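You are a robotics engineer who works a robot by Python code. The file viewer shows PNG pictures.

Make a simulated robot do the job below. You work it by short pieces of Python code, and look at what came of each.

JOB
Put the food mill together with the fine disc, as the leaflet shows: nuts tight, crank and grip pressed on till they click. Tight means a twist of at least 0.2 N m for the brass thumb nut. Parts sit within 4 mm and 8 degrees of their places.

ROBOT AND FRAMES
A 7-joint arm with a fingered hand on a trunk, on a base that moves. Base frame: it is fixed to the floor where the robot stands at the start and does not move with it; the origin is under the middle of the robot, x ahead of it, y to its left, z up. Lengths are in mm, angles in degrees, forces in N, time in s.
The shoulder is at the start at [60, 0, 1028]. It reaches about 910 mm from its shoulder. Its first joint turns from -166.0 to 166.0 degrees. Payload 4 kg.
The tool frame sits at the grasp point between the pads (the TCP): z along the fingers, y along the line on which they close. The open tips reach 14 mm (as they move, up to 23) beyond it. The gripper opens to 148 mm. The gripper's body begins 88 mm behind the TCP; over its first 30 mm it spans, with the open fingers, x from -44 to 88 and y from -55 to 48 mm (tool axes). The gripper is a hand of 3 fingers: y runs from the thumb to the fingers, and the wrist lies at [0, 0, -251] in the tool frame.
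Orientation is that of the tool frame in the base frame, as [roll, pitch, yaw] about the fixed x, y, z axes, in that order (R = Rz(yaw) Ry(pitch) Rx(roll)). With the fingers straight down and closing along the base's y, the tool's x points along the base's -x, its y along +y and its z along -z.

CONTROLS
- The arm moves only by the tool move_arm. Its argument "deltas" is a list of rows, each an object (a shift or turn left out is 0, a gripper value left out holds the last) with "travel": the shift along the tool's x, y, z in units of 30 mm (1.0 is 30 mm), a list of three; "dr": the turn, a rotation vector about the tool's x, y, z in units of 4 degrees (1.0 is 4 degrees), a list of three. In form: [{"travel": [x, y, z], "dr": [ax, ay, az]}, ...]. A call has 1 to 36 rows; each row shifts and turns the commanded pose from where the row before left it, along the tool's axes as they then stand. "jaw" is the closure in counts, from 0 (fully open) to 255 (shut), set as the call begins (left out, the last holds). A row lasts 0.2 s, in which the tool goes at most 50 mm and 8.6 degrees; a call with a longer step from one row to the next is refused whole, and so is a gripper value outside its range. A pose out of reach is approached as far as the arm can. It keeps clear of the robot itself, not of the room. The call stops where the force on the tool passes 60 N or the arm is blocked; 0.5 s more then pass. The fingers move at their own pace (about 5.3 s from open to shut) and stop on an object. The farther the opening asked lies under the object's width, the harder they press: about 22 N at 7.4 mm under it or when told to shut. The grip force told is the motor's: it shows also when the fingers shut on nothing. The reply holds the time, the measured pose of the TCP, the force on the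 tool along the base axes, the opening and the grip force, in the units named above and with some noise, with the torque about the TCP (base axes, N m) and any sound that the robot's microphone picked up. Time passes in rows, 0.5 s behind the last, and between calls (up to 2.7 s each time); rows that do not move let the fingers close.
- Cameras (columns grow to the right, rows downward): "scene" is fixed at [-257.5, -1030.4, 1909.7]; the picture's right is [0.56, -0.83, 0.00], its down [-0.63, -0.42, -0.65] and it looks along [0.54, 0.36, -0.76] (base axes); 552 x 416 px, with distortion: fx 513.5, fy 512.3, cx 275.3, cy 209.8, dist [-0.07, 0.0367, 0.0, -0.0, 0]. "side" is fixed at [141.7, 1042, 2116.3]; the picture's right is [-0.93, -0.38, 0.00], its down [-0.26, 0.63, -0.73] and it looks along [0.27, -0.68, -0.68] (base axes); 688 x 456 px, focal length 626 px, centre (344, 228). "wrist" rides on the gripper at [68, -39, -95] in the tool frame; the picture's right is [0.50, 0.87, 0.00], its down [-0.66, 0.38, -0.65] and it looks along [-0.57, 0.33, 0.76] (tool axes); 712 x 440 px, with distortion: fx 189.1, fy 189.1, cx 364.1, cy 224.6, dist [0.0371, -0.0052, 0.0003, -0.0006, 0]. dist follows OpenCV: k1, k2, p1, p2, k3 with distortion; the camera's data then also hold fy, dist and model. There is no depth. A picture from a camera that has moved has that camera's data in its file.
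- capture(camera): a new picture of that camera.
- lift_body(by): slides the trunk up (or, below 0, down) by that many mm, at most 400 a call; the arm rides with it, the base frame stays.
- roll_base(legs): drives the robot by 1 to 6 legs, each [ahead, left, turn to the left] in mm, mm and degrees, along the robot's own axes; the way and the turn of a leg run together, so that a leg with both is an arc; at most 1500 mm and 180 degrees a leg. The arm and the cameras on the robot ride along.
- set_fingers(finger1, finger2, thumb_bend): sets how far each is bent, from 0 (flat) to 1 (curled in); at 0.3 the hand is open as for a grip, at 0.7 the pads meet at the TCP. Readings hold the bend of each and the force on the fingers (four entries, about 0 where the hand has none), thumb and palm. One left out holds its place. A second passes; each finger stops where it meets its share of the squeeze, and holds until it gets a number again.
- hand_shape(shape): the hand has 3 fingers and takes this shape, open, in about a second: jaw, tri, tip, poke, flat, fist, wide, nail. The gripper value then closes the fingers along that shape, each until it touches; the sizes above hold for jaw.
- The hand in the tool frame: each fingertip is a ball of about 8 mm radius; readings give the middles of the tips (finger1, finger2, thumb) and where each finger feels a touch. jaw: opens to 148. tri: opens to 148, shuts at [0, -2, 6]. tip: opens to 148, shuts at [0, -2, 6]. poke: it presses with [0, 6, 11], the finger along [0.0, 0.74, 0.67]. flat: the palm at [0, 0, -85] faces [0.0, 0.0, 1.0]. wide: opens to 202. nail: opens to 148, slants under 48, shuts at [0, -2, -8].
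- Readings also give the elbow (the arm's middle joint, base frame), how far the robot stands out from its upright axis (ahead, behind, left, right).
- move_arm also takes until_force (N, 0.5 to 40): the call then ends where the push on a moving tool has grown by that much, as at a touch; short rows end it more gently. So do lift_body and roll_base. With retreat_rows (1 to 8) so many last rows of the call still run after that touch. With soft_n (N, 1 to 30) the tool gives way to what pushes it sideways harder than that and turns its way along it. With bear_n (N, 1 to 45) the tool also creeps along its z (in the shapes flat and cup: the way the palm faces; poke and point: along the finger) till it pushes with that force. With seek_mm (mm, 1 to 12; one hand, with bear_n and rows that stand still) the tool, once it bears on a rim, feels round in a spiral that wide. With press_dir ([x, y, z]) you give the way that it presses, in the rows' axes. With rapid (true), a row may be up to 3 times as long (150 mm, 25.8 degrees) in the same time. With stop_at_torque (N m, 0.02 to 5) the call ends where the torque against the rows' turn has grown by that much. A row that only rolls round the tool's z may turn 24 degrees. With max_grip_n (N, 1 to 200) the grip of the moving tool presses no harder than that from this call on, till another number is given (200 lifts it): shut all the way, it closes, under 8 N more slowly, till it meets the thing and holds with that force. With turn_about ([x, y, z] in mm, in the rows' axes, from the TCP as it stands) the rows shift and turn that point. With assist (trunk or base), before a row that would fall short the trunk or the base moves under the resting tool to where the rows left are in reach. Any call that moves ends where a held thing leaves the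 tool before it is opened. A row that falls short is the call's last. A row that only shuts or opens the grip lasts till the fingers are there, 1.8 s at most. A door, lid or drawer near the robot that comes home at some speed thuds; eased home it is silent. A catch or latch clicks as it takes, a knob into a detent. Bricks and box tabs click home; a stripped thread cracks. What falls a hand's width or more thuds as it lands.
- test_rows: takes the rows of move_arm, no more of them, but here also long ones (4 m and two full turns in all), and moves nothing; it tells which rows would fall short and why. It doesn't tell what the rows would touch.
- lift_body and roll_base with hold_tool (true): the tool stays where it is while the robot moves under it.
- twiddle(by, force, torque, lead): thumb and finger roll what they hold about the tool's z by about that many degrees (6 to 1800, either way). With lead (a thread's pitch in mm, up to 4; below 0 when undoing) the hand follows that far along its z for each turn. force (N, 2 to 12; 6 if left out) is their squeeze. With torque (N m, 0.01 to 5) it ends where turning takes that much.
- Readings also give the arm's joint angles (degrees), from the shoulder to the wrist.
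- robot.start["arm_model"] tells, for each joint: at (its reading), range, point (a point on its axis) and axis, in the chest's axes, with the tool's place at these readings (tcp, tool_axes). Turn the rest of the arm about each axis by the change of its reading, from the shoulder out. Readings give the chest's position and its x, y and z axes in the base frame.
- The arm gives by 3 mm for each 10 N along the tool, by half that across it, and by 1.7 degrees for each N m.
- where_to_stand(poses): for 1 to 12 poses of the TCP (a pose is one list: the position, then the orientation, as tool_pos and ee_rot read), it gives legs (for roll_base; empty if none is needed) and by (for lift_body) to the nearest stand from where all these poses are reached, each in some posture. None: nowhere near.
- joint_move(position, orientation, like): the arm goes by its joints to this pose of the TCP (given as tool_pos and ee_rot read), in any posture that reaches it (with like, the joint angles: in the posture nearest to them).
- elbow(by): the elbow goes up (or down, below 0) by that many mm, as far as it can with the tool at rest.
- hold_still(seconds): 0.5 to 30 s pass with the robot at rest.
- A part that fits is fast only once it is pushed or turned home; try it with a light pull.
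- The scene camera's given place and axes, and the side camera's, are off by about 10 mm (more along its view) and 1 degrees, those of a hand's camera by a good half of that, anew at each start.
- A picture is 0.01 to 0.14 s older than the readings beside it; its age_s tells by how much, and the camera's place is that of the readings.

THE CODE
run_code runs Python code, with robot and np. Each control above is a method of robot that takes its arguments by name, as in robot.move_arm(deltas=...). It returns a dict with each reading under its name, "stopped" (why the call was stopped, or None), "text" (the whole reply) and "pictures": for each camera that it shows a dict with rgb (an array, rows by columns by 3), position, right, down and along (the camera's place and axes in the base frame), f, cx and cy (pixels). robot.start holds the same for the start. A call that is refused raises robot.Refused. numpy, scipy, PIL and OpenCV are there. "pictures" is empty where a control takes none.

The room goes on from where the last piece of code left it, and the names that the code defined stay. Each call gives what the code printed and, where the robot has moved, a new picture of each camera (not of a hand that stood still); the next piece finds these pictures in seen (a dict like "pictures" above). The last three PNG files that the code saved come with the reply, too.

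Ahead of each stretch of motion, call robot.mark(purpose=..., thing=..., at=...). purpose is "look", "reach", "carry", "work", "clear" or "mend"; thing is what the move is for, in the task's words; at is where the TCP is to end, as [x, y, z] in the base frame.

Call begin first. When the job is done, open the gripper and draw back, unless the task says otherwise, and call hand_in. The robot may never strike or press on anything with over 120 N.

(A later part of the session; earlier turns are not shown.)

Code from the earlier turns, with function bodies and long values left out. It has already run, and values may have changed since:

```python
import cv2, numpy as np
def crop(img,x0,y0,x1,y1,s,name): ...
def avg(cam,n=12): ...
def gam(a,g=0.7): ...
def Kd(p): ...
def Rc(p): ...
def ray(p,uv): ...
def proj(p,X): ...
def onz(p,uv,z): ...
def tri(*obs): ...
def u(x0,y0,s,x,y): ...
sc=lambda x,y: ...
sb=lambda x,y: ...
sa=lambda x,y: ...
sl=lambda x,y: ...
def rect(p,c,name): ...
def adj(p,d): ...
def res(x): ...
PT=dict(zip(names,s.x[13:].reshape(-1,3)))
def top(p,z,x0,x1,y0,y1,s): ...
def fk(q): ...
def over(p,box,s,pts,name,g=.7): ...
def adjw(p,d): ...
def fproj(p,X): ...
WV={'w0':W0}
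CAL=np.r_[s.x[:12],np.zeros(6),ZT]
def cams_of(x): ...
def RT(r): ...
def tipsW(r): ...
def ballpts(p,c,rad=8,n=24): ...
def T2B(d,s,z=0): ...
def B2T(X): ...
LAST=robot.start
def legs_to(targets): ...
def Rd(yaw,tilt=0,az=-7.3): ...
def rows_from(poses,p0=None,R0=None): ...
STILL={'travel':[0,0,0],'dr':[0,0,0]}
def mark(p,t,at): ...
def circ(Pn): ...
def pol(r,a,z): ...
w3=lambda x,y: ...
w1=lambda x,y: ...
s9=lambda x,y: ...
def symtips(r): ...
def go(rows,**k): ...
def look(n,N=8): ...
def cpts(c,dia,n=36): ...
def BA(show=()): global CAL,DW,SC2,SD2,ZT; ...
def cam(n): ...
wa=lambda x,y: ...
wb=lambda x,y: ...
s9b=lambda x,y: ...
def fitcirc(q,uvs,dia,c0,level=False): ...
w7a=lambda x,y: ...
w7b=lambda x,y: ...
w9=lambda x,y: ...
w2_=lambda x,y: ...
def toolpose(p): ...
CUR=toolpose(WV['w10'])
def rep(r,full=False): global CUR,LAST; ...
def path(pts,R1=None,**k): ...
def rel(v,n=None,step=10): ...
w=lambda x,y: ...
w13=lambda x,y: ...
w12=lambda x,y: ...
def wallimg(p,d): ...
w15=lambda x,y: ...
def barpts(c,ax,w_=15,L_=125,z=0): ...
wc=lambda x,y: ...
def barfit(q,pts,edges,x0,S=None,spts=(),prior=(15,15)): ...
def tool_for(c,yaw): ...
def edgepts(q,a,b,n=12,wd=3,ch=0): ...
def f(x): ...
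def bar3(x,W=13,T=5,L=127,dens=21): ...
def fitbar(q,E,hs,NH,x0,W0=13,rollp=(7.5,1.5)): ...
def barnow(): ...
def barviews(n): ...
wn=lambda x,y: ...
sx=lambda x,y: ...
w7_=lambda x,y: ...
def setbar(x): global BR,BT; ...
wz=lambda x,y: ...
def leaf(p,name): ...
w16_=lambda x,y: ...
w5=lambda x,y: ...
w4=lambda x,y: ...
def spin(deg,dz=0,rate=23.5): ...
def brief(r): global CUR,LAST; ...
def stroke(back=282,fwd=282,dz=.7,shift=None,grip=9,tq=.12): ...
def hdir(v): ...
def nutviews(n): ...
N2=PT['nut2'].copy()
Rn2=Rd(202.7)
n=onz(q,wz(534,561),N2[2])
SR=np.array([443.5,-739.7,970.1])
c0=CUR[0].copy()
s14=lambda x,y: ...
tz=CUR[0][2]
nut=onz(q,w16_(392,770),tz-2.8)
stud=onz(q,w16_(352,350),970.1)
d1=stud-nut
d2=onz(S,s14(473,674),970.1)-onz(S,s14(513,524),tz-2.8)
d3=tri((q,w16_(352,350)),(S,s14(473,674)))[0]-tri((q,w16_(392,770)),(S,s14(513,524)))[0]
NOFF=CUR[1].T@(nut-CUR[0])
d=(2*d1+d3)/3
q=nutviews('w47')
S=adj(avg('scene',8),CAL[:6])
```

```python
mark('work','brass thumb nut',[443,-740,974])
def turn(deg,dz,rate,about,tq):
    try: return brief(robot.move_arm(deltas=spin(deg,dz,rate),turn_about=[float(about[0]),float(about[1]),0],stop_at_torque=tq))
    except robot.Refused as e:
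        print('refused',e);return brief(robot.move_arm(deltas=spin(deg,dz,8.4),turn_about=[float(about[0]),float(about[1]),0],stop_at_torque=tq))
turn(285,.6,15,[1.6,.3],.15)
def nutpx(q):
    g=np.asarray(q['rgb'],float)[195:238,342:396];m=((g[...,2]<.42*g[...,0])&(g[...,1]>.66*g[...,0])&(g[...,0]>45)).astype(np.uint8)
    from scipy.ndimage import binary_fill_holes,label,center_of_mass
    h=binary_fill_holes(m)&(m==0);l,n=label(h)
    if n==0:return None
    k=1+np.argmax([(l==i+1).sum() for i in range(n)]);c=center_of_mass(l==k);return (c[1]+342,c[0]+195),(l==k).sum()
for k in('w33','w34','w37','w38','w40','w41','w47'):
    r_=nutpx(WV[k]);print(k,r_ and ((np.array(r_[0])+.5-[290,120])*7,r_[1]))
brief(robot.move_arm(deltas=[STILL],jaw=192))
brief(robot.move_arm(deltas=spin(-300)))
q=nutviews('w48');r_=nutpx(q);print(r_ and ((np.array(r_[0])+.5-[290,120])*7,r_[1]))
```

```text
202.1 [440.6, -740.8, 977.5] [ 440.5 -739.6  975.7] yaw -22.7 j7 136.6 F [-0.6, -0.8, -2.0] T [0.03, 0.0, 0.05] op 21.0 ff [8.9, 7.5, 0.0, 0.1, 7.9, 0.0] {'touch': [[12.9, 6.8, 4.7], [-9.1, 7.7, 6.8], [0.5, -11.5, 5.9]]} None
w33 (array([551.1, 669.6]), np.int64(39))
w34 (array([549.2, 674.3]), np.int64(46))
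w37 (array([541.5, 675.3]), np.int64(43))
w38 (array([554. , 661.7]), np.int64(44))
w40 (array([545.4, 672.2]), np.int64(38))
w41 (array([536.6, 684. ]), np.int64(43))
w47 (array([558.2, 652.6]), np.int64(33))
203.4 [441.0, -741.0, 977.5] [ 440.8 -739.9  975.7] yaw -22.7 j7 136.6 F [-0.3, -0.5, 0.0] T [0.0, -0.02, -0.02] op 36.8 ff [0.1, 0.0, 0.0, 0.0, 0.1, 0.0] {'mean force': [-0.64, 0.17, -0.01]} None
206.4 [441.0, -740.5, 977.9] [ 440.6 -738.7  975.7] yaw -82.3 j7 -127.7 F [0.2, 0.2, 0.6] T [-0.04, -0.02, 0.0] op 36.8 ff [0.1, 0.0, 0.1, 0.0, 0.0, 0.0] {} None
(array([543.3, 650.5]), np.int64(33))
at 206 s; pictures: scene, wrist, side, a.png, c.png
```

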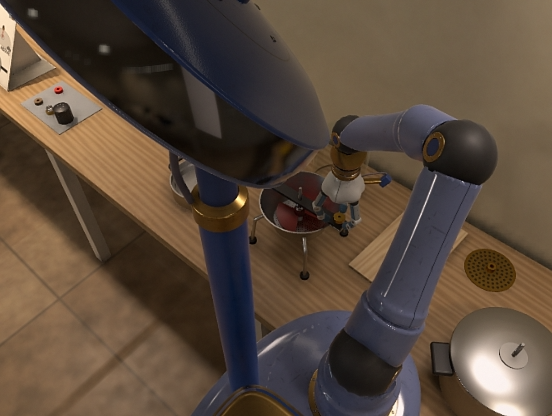

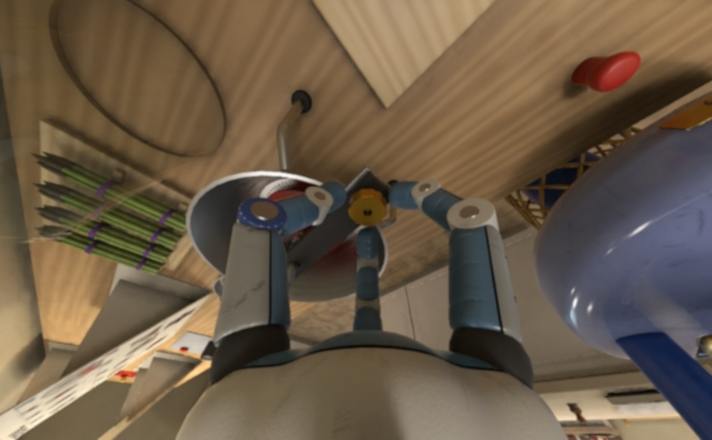

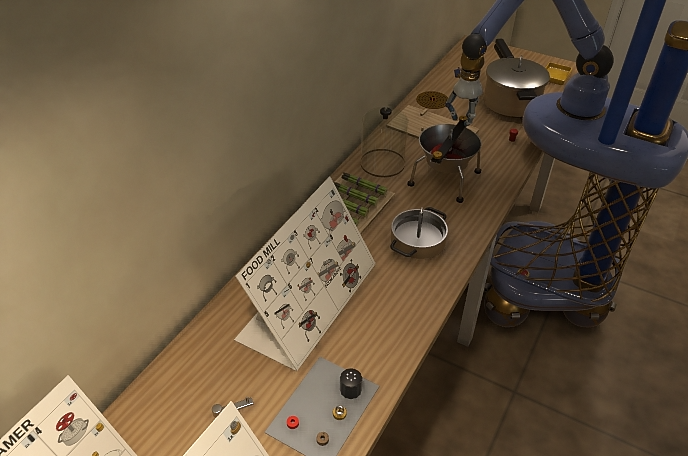

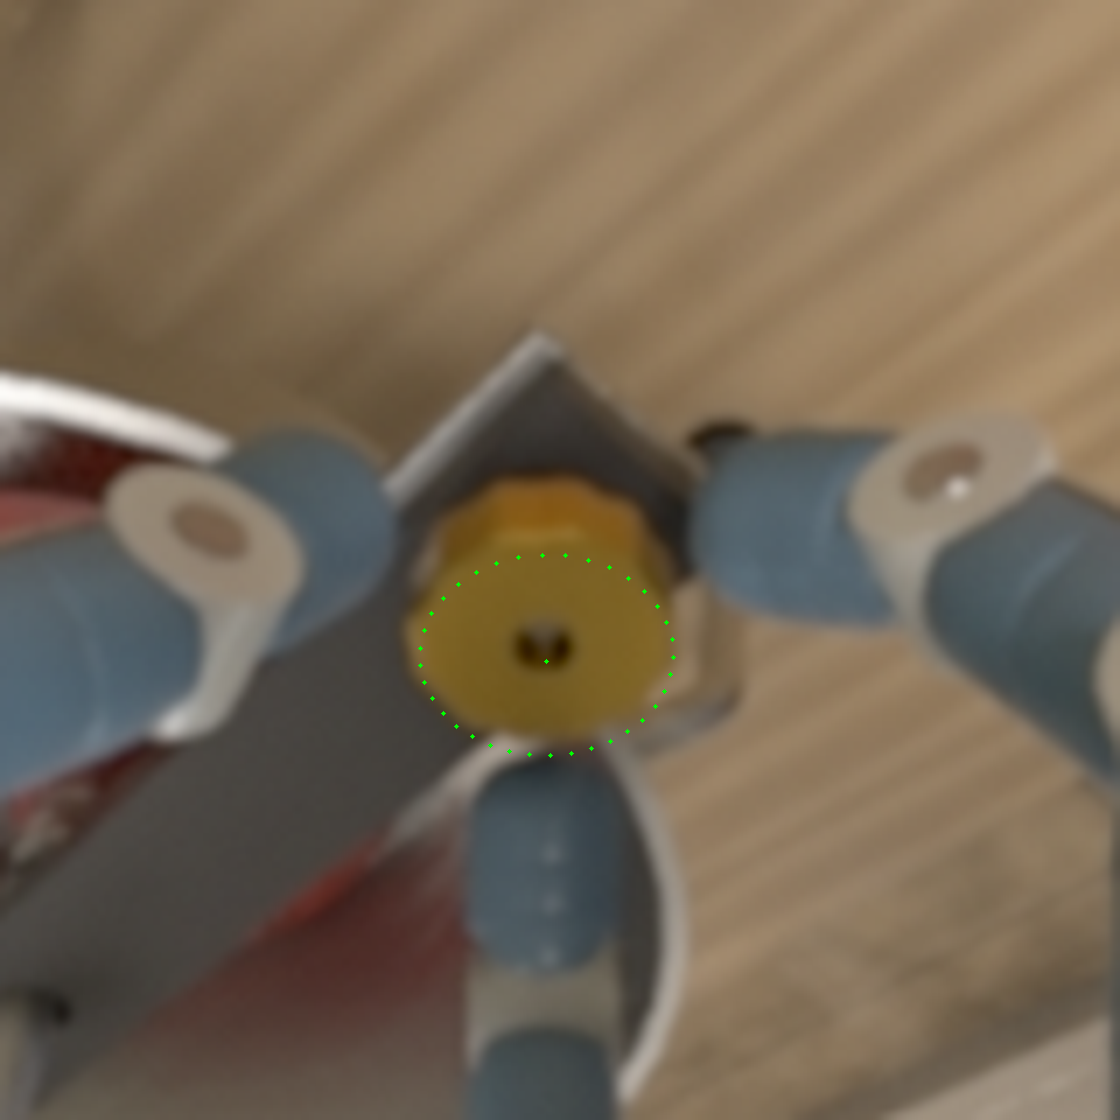

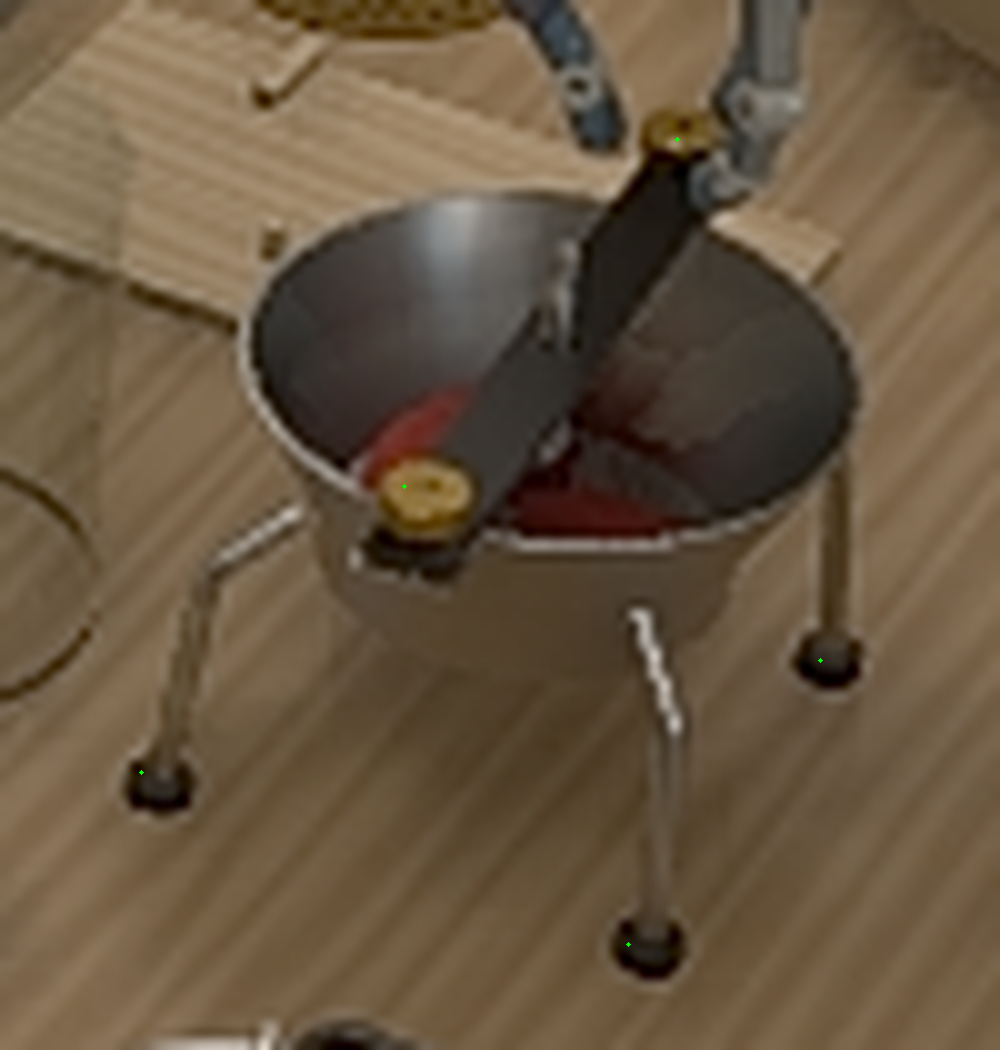

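```python
def nutoff(depth):
    p=avg('wrist',4);r_=nutpx(p)
    if r_ is None or not 15<r_[1]<80: raise RuntimeError('nut not found')
    P_,R_=toolpose(p);o=R_.T@(onz(adjw(p,DW),r_[0],P_[2]-depth)-P_);print('   nut off',o);return o
def regrip(depth,dz,grip):
    o=nutoff(depth);assert np.hypot(*o[:2])<3.5
    row={'travel':[float(o[0])/30,float(o[1])/30,dz/30],'dr':[0,0,0]}
    brief(robot.move_arm(deltas=[row]+[STILL]*6,jaw=255,max_grip_n=grip))
    assert LAST['opening']>20
    o=nutoff(depth-dz);assert np.hypot(*o[:2])<2.5;return o
for depth,dz0,dz in((3.1,.6,.8),(2.5,0,.8),(2.6,0,.6)):
    o=regrip(depth,dz0,14)
    r=turn(300,dz,15,o,.15)
    if r['stopped']:break
    brief(robot.move_arm(deltas=[STILL],jaw=192))
    brief(robot.move_arm(deltas=spin(-300,-.3 if dz<.7 else 0)))
q=nutviews('w49')
```

```text
nut off [ 1.  -0.9  3.1]
207.8 [442.3, -740.4, 975.9] [ 443.  -742.1  976. ] yaw -82.6 j7 -127.5 F [1.5, -0.5, -0.1] T [-0.01, -0.03, -0.07] op 21.0 ff [11.4, 12.0, 0.1, 0.0, 13.4, 0.0] {'mean force': [1.11, -0.18, 0.18], 'touch': [[10.5, 6.6, 5.2], [-11.2, 7.1, 4.8], [0.0, -13.1, 6.1]]} None
   nut off [-1.   0.8  2.5]
212.4 [443.0, -740.4, 975.2] [ 443.  -739.3  976.1] yaw -23.0 j7 136.3 F [2.8, -2.7, -0.2] T [-0.05, -0.02, 0.05] op 20.8 ff [13.0, 12.1, 0.0, 0.0, 11.8, 0.1] {'touch': [[11.0, 7.4, 6.9], [-9.6, 7.0, 5.5], [-2.6, -12.0, 6.2]]} None
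213.5 [442.5, -739.3, 977.8] [ 442.4 -739.1  977.3] yaw -22.6 j7 136.1 F [0.2, -0.2, 0.2] T [0.0, 0.02, 0.03] op 36.8 ff [0.0, 0.0, 0.0, 0.1, 0.1, 0.1] {'mean force': [0.95, -0.86, -1.56]} None
216.7 [442.7, -739.6, 977.6] [ 442.7 -739.7  976.1] yaw -82.4 j7 -127.5 F [0.3, 0.3, 0.5] T [-0.01, 0.03, -0.02] op 37.3 ff [0.0, 0.0, 0.1, 0.0, 0.0, 0.1] {} None
   nut off [ 2.2 -0.3  2.5]
218.4 [441.1, -742.1, 975.3] [ 443.5 -741.3  976.4] yaw -82.6 j7 -127.6 F [-1.9, 0.2, 0.3] T [0.02, 0.05, -0.02] op 23.0 ff [8.0, 8.4, 0.1, 0.0, 7.2, 0.1] {'mean force': [-0.83, 0.1, 0.23], 'touch': [[11.9, 5.7, 5.0], [-12.6, 5.3, 5.2], [0.1, -12.0, 4.5]]} None
   nut off [-0.6  0.2  2.5]
222.9 [441.3, -742.0, 975.1] [ 443.6 -741.7  977.1] yaw -23.0 j7 136.0 F [-3.6, -1.3, 0.1] T [-0.02, 0.05, 0.03] op 22.5 ff [10.6, 13.0, 0.1, 0.0, 11.7, 0.0] {'touch': [[11.9, 4.7, 4.9], [-13.1, 4.8, 5.5], [-0.5, -13.2, 4.9]]} None
224.3 [442.7, -742.3, 976.6] [ 443.  -740.8  977.8] yaw -22.7 j7 135.8 F [0.1, 0.8, 0.2] T [-0.01, -0.04, -0.03] op 37.4 ff [0.0, 0.0, 0.1, 0.1, 0.0, 0.1] {'mean force': [-1.02, -0.51, -1.6]} None
227.6 [443.2, -742.6, 976.2] [ 444.3 -742.2  976.7] yaw -82.4 j7 -128.0 F [-0.7, 0.3, -0.1] T [0.03, -0.01, 0.02] op 38.1 ff [0.1, 0.1, 0.1, 0.1, 0.0, 0.0] {} None
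   nut off [0.4 0.7 2.6]
229.9 [441.5, -742.2, 975.3] [ 442.5 -741.8  976.4] yaw -82.5 j7 -127.9 F [-0.4, 0.2, 0.0] T [0.02, -0.02, 0.0] op 22.8 ff [8.7, 7.5, 0.0, 0.0, 6.8, 0.0] {'mean force': [-0.66, -0.03, -0.05], 'touch': [[11.0, 5.5, 6.4], [-11.4, 7.6, 5.3], [1.3, -13.2, 5.5]]} None
   nut off [ 0.1 -0.2  2.6]
234.4 [443.0, -741.6, 975.7] [ 442.5 -742.2  974.3] yaw -22.9 j7 135.7 F [-2.5, 2.6, -1.0] T [0.0, 0.04, 0.01] op 23.3 ff [11.5, 11.4, 0.1, 0.1, 12.2, 0.0] {'touch': [[10.9, 4.6, 4.4], [-11.7, 7.0, 4.8], [1.4, -14.4, 4.7]]} None
235.5 [443.1, -741.4, 976.6] [ 443.8 -741.5  976.9] yaw -22.7 j7 135.6 F [-0.3, 0.4, 0.4] T [0.02, -0.02, -0.03] op 37.3 ff [0.0, 0.1, 0.0, 0.1, 0.1, 0.0] {'mean force': [-0.43, 0.77, -1.47]} None
238.6 [442.0, -742.8, 975.1] [ 443.5 -743.   976.7] yaw -82.2 j7 -128.2 F [0.0, -0.5, 0.0] T [-0.01, 0.0, -0.01] op 35.7 ff [0.0, 0.1, 0.1, 0.1, 0.0, 0.1] {} None
at 239 s; pictures: scene, wrist, side, a.png, c.png
```

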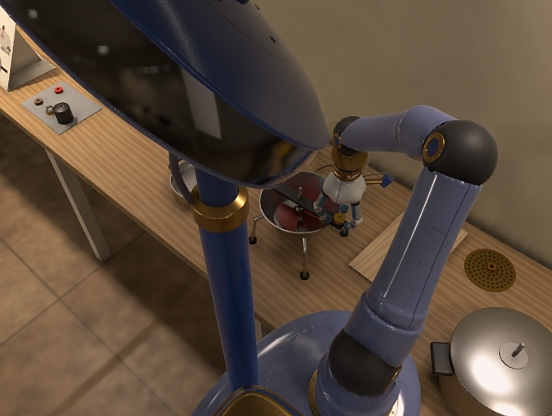

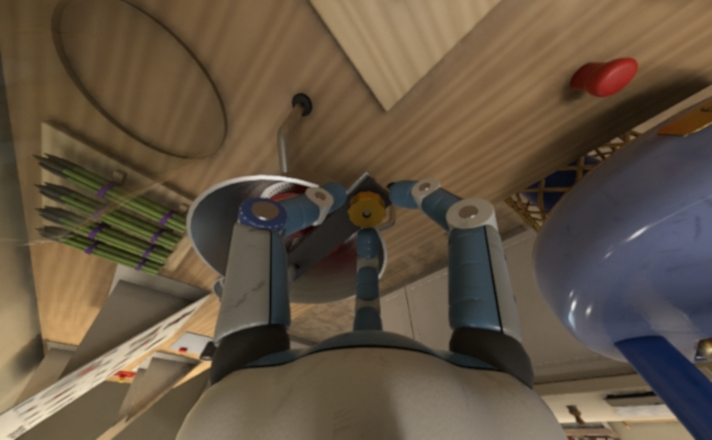

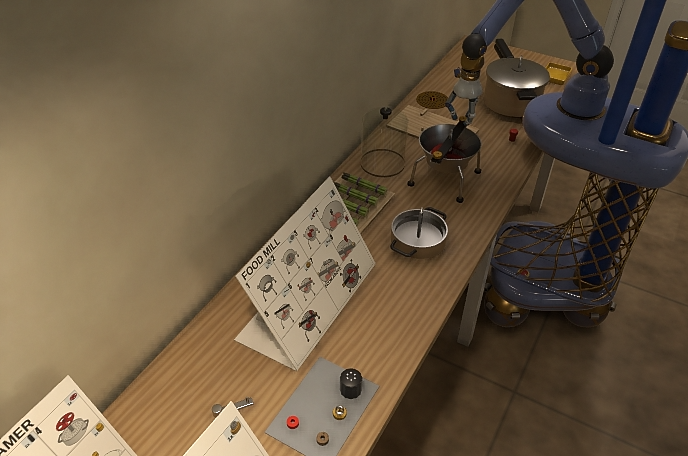

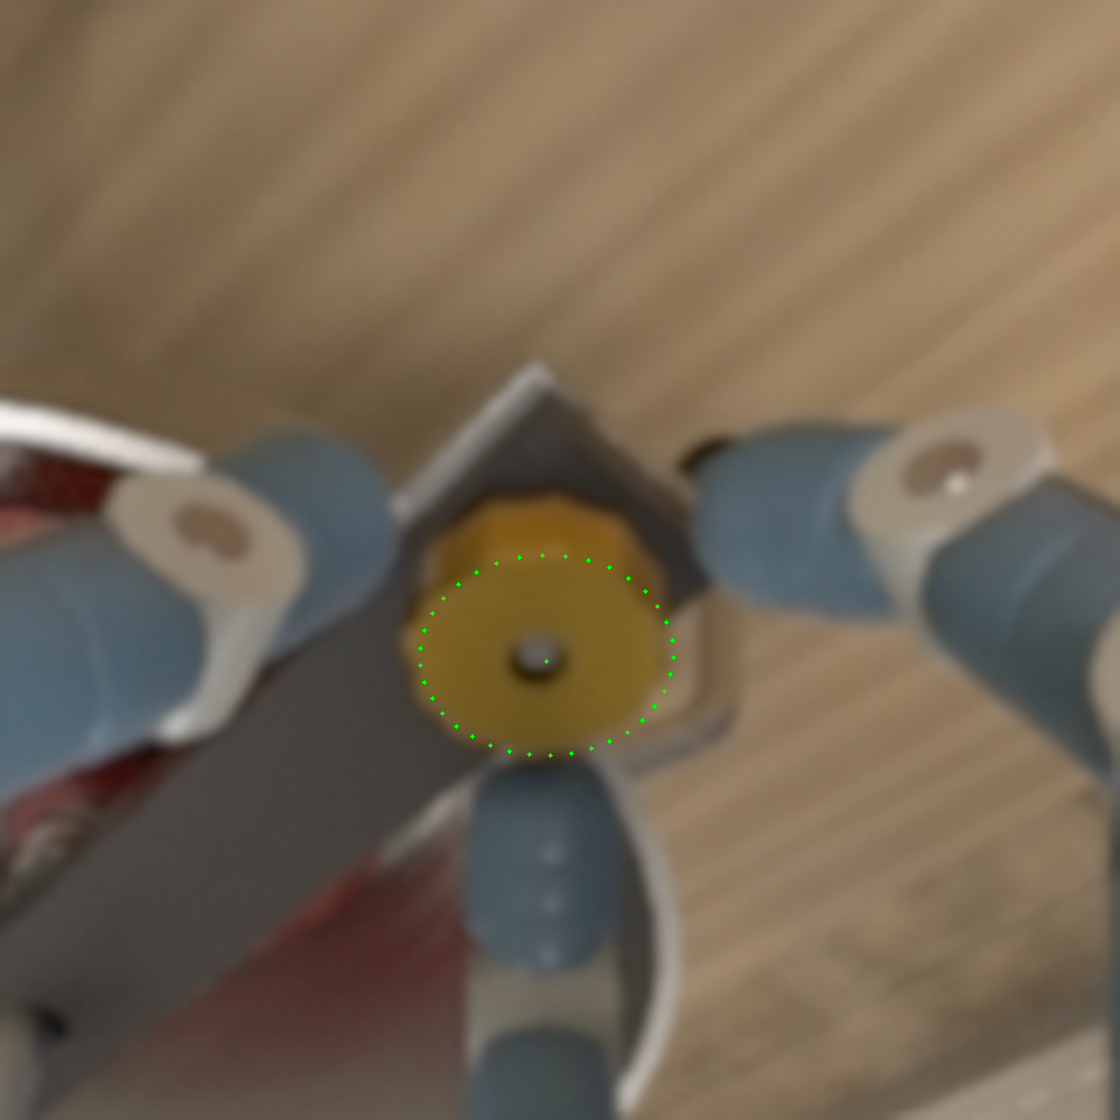

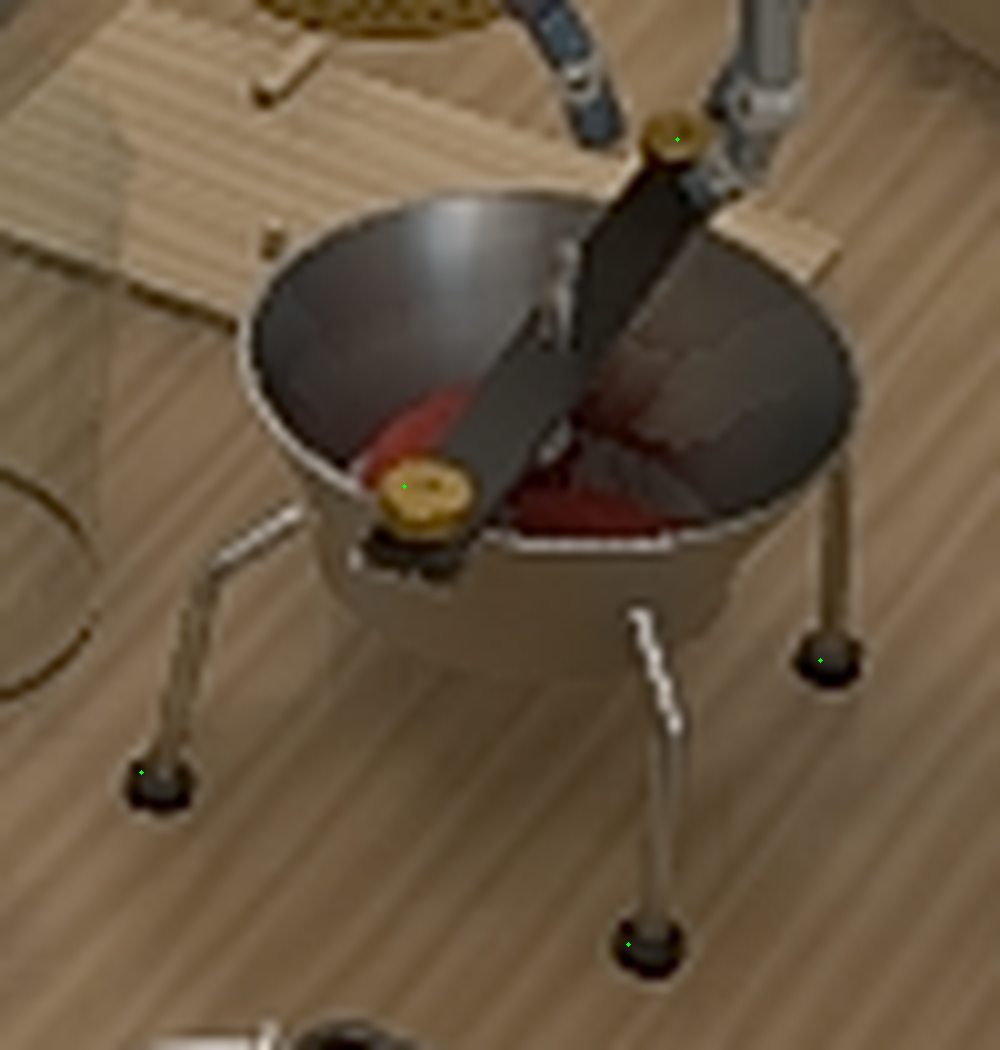

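```python
o=nutoff(5.);row={'travel':[float(o[0])/30,float(o[1])/30,2.2/30],'dr':[0,0,0]}
brief(robot.move_arm(deltas=[row,STILL]))
o=nutoff(2.8)
brief(robot.move_arm(deltas=[STILL]*7,jaw=255,max_grip_n=20));print(LAST['fingertips'])
o=nutoff(2.8);assert LAST['opening']>20 and np.hypot(*o[:2])<2.5
turn(280,.1,7.8,o*.7,.2)
q=nutviews('w50')
```

```text
nut off [-1.7 -0.1  5. ]
239.2 [441.3, -740.6, 973.5] [ 443.  -740.2  974.6] yaw -82.5 j7 -127.5 F [-0.3, -0.3, 0.8] T [-0.02, 0.01, -0.02] op 35.7 ff [0.0, 0.0, 0.1, 0.1, 0.1, 0.1] {} None
   nut off [0.3 0.5 2.8]
241.6 [442.2, -741.1, 972.6] [ 443.9 -740.2  973.4] yaw -82.6 j7 -127.5 F [-0.2, -1.8, 0.5] T [-0.05, 0.01, -0.02] op 19.7 ff [18.6, 18.8, 0.1, 0.0, 18.3, 0.0] {'mean force': [0.34, -1.22, 0.04], 'touch': [[11.4, 6.7, 5.8], [-10.7, 5.2, 5.8], [-1.5, -12.1, 4.7]]} None
[[15.9, 7.5, 5.8], [-15.5, 9.1, 5.2], [-0.2, -16.5, 4.5]]
   nut off [-0.7  0.6  2.8]
Traceback (most recent call last):
  File "code70", line 6, in <module>
    o=nutoff(2.8);assert LAST['opening']>20 and np.hypot(*o[:2])<2.5
                         ^^^^^^^^^^^^^^^^^^^^^^^^^^^^^^^^^^^^^^^^^^^
AssertionError
at 242 s; pictures: scene, wrist, side
```

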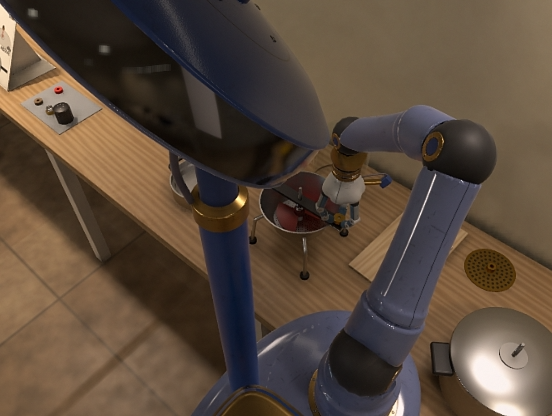

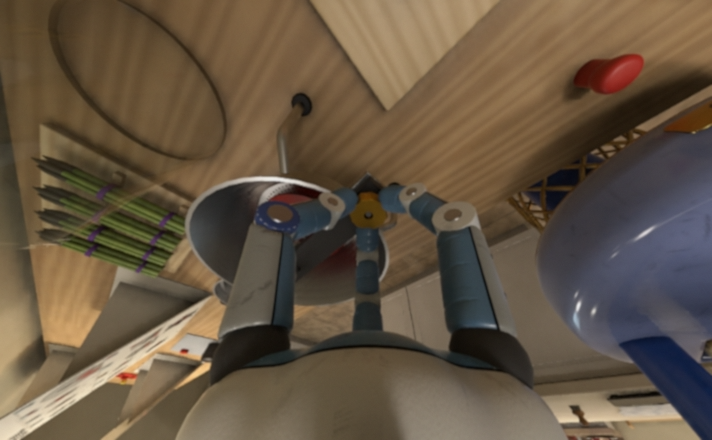

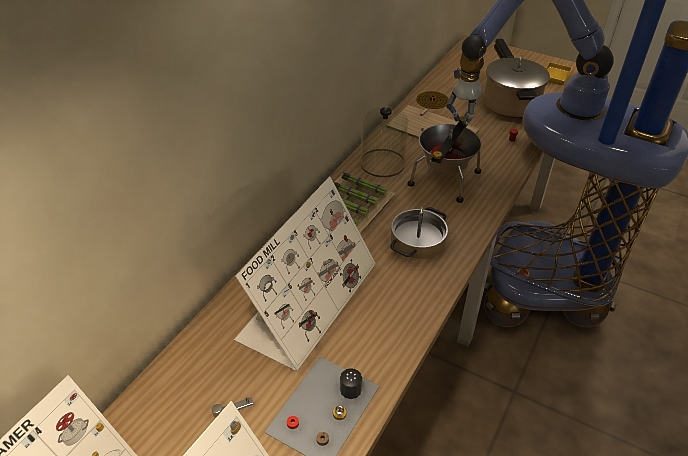

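```python
turn(280,0,7.8,o*.6,.2)
q=nutviews('w50')
```

```text
249.3 [443.1, -740.0, 973.3] [ 442.4 -740.2  972.3] yaw -2.8 j7 117.8 F [-0.4, -0.6, 0.1] T [-0.05, -0.07, 0.05] op 18.9 ff [14.5, 15.0, 0.0, 0.0, 11.3, 0.0] {'touch': [[10.7, 8.7, 7.0], [-11.8, 7.7, 6.7], [-0.7, -12.8, 6.4]]} None
at 249 s; pictures: scene, wrist, side, a.png, c.png
```

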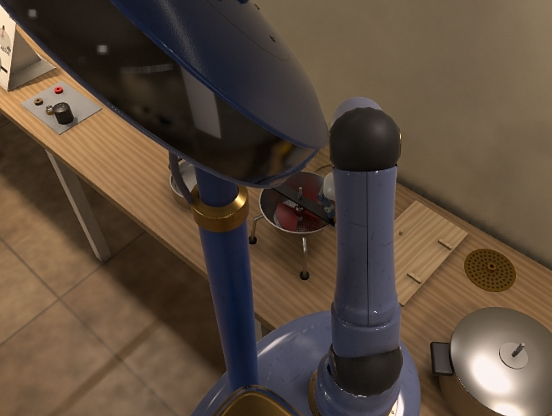

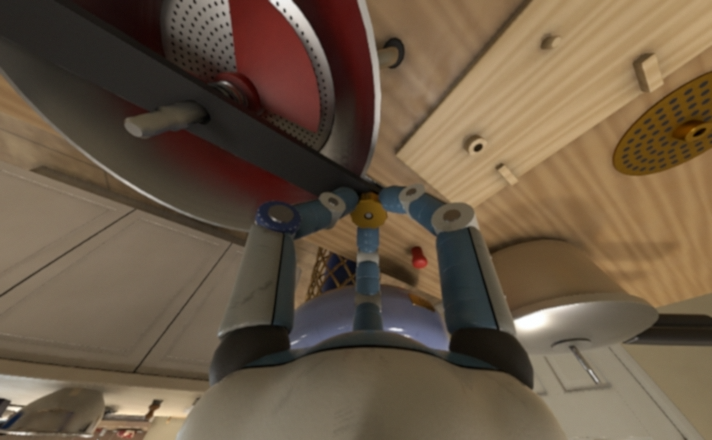

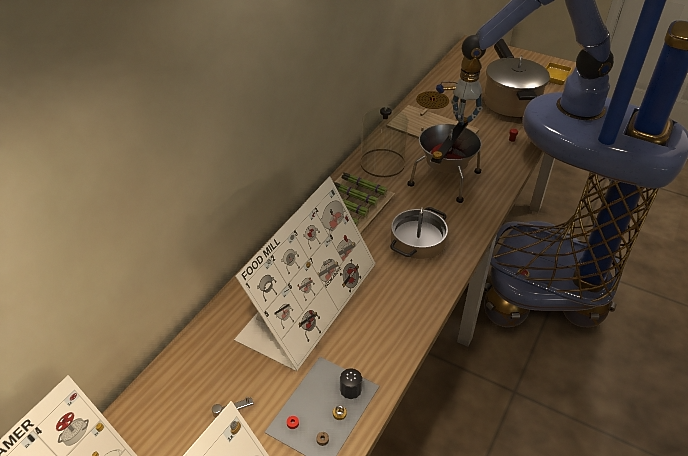

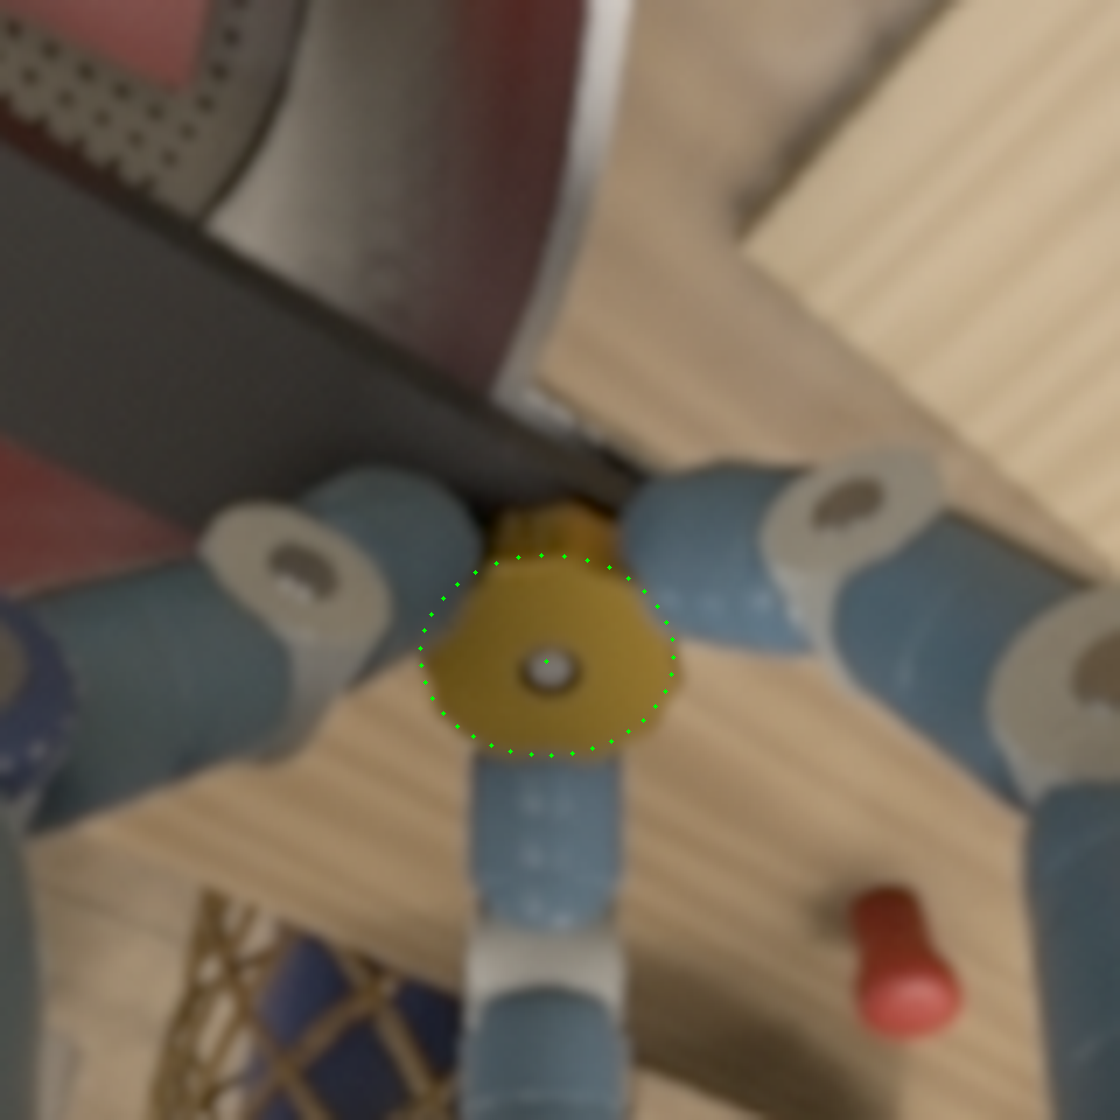

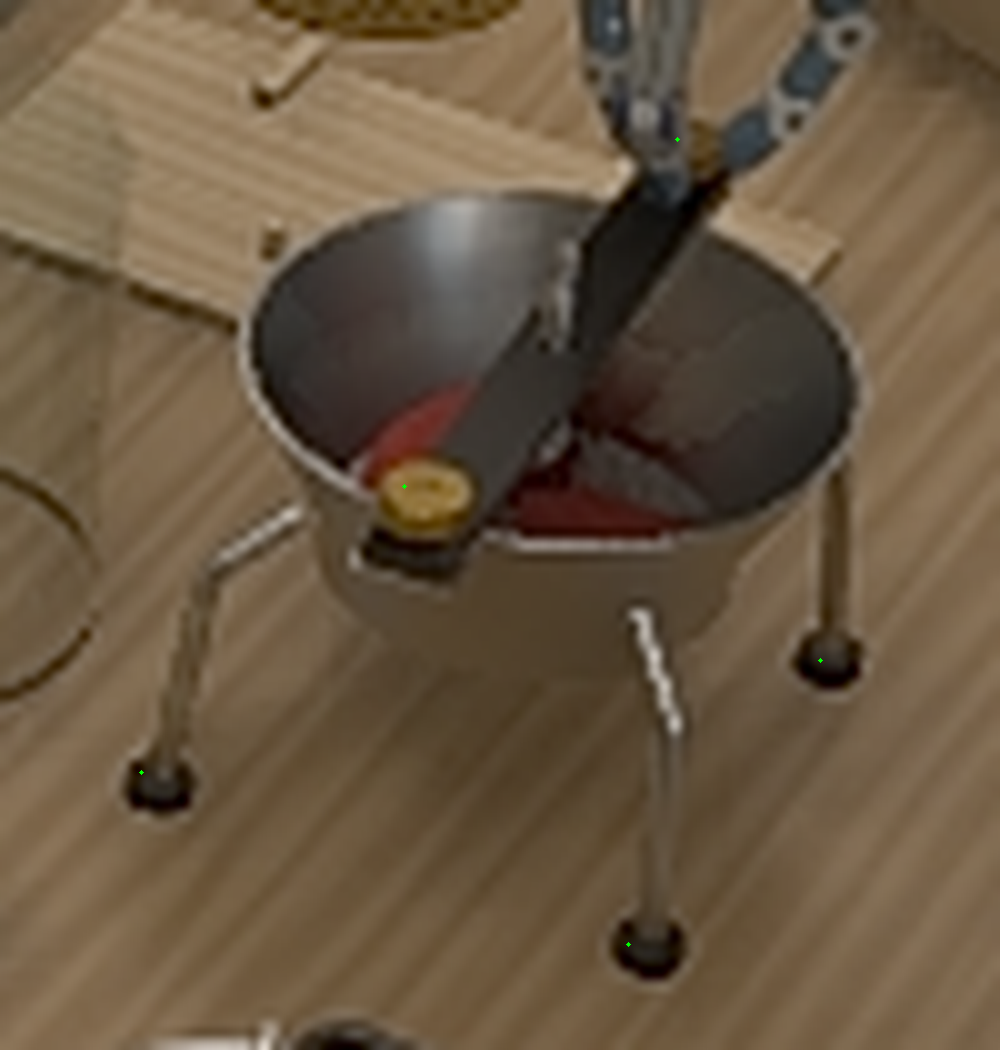

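```python
brief(robot.move_arm(deltas=spin(50,0,2.5),stop_at_torque=.23));print(LAST['fingertips'],LAST['grasp_force'])
q=nutviews('w51')
```

```text
252.0 [443.3, -740.8, 973.0] [ 443.5 -739.6  973.2] yaw -18.2 j7 132.1 F [-0.8, -0.4, -0.8] T [-0.09, -0.2, 0.25] op 18.9 ff [21.7, 24.1, 0.1, 0.0, 14.0, 0.0] {'touch': [[12.9, 7.7, 13.1], [-12.3, 8.0, 6.4], [-0.8, -11.1, 5.7]], 'stopped in row 8': 'the torque grew by the amount asked; the commanded pose is now the measured one'} stopped in row 8: the torque grew by the amount asked; the commanded pose is now the measured one
[[16.4, 6.4, 8.0], [-15.2, 11.0, 6.4], [0.7, -16.0, 5.5]] 19.7
at 252 s; pictures: scene, wrist, side, a.png, c.png
```

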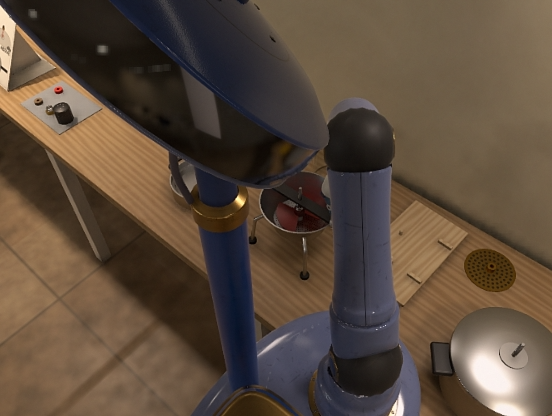

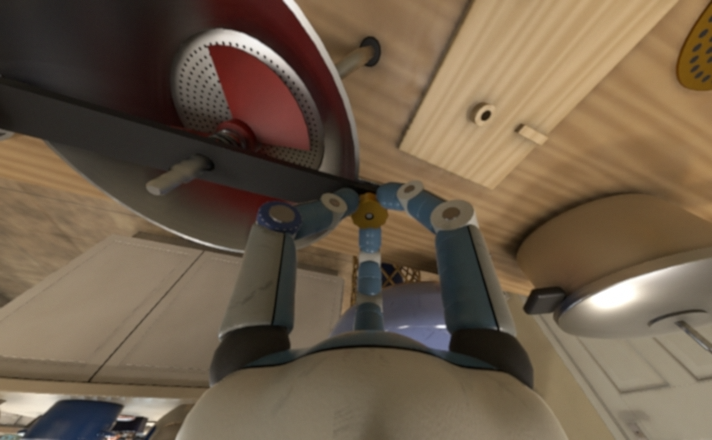

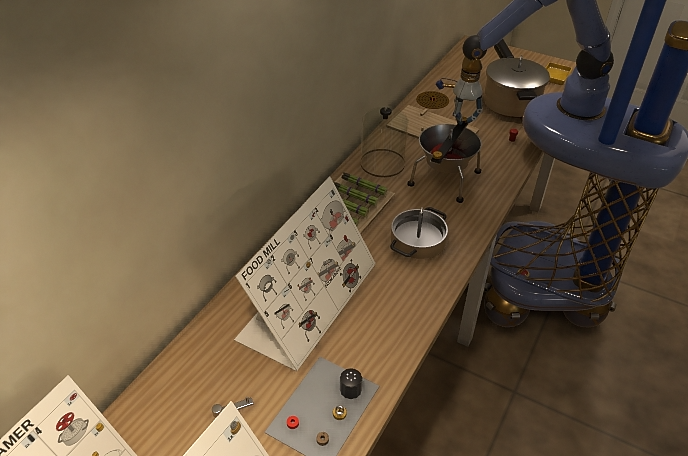

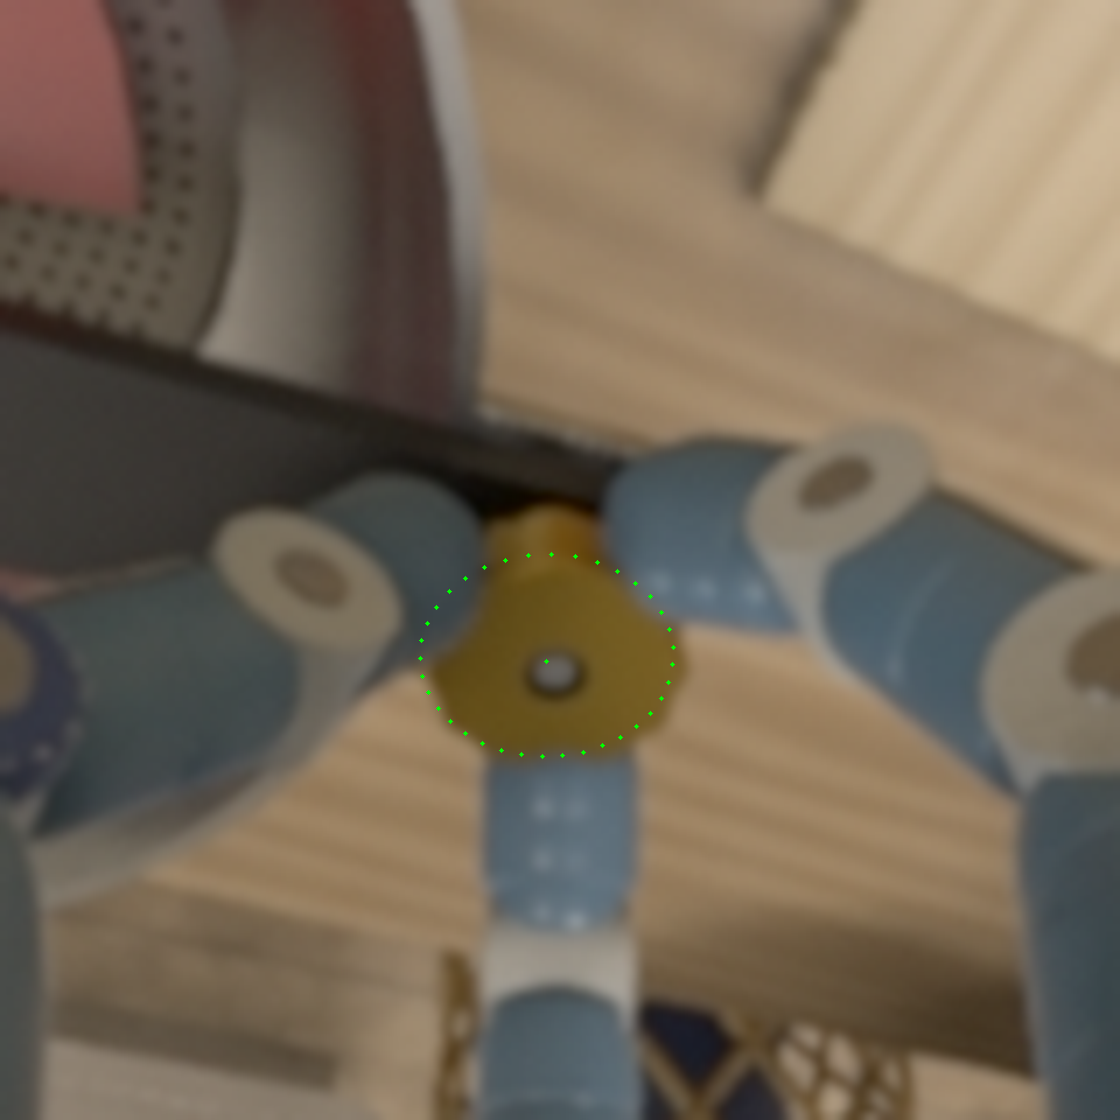

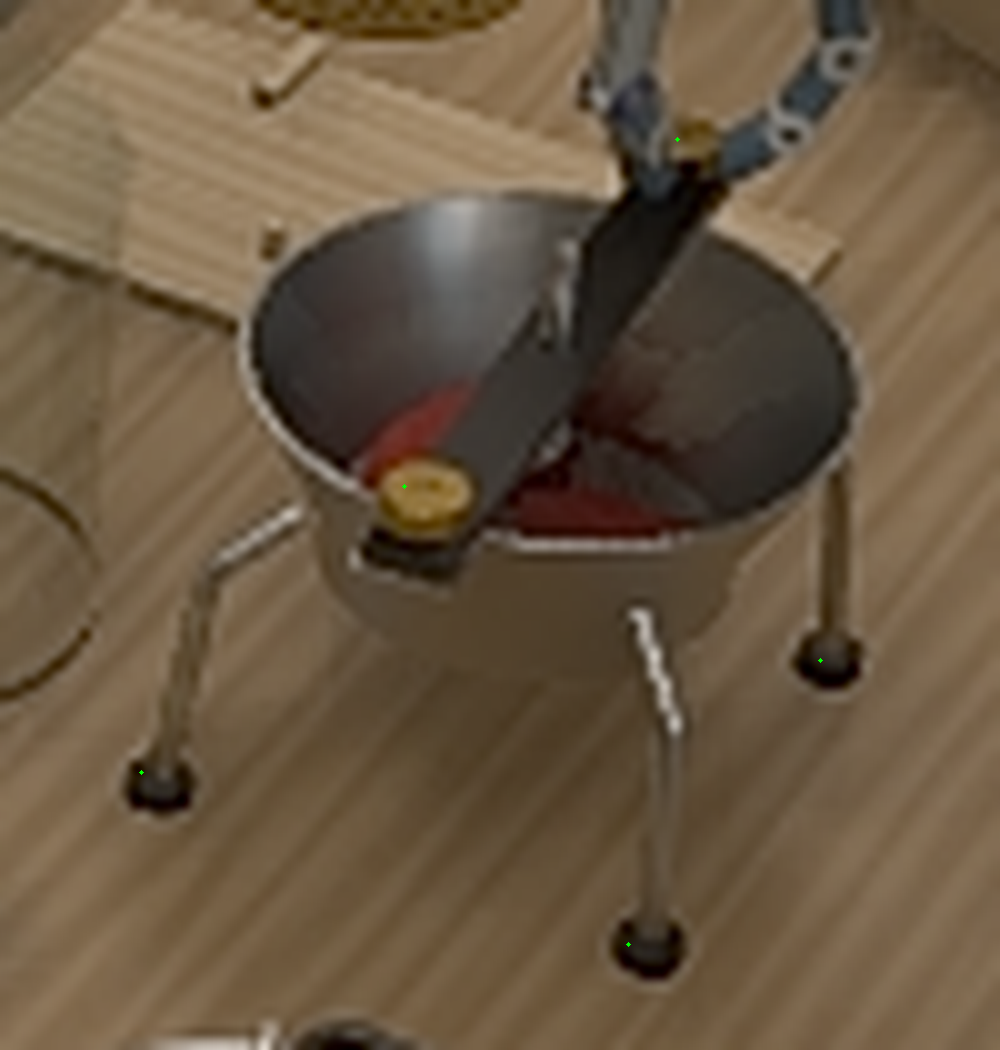

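```python
brief(robot.move_arm(deltas=[STILL],jaw=192))
brief(robot.move_arm(deltas=spin(-114,0)))
o=nutoff(3.3);row={'travel':[float(o[0])/30*.7,float(o[1])/30*.7,0],'dr':[0,0,0]}
brief(robot.move_arm(deltas=[row]+[STILL]*8,jaw=255,max_grip_n=20));print(LAST['fingertips'])
o=nutoff(3.3)
brief(robot.move_arm(deltas=spin(36,0,2),stop_at_torque=.27));print(LAST['fingertips'],LAST['grasp_force'])
q=nutviews('w52')
```

```text
253.3 [443.2, -740.6, 972.9] [ 444.2 -740.1  973. ] yaw -18.7 j7 132.1 F [0.5, 0.4, 0.3] T [0.01, 0.01, 0.02] op 37.0 ff [0.1, 0.1, 0.1, 0.0, 0.1, 0.1] {'mean force': [-0.25, -0.22, 0.27]} None
254.9 [443.3, -740.8, 973.1] [ 444.2 -740.   973.4] yaw 95.5 j7 30.9 F [-1.2, 0.2, -0.2] T [0.01, 0.03, -0.01] op 37.4 ff [0.0, 0.0, 0.0, 0.0, 0.0, 0.0] {} None
   nut off [-1.4 -1.6  3.3]
256.8 [443.2, -741.7, 974.2] [ 443.1 -740.6  972.2] yaw 95.4 j7 30.9 F [-0.9, -2.2, -0.5] T [-0.02, 0.0, 0.04] op 22.4 ff [12.1, 12.1, 0.0, 0.1, 12.3, 0.0] {'mean force': [-0.18, -0.94, 0.15], 'touch': [[10.9, 5.4, 5.5], [-11.1, 7.4, 5.2], [0.8, -14.0, 4.9]]} None
[[15.1, 9.2, 4.3], [-16.6, 8.3, 5.0], [-0.5, -18.1, 4.7]]
   nut off [ 0.1 -0.6  3.3]
260.7 [441.3, -741.3, 972.9] [ 442.  -741.9  973. ] yaw 59.8 j7 62.7 F [-2.2, -1.2, -0.7] T [-0.05, -0.01, 0.09] op 22.8 ff [18.6, 17.0, 0.1, 0.1, 17.9, 0.0] {'touch': [[11.3, 5.7, 4.5], [-10.0, 7.8, 5.2], [0.8, -13.2, 5.5]]} None
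[[15.5, 8.1, 4.9], [-14.3, 9.7, 5.4], [-0.1, -18.6, 5.1]] 20.5
at 261 s; pictures: scene, wrist, side, a.png, c.png
```

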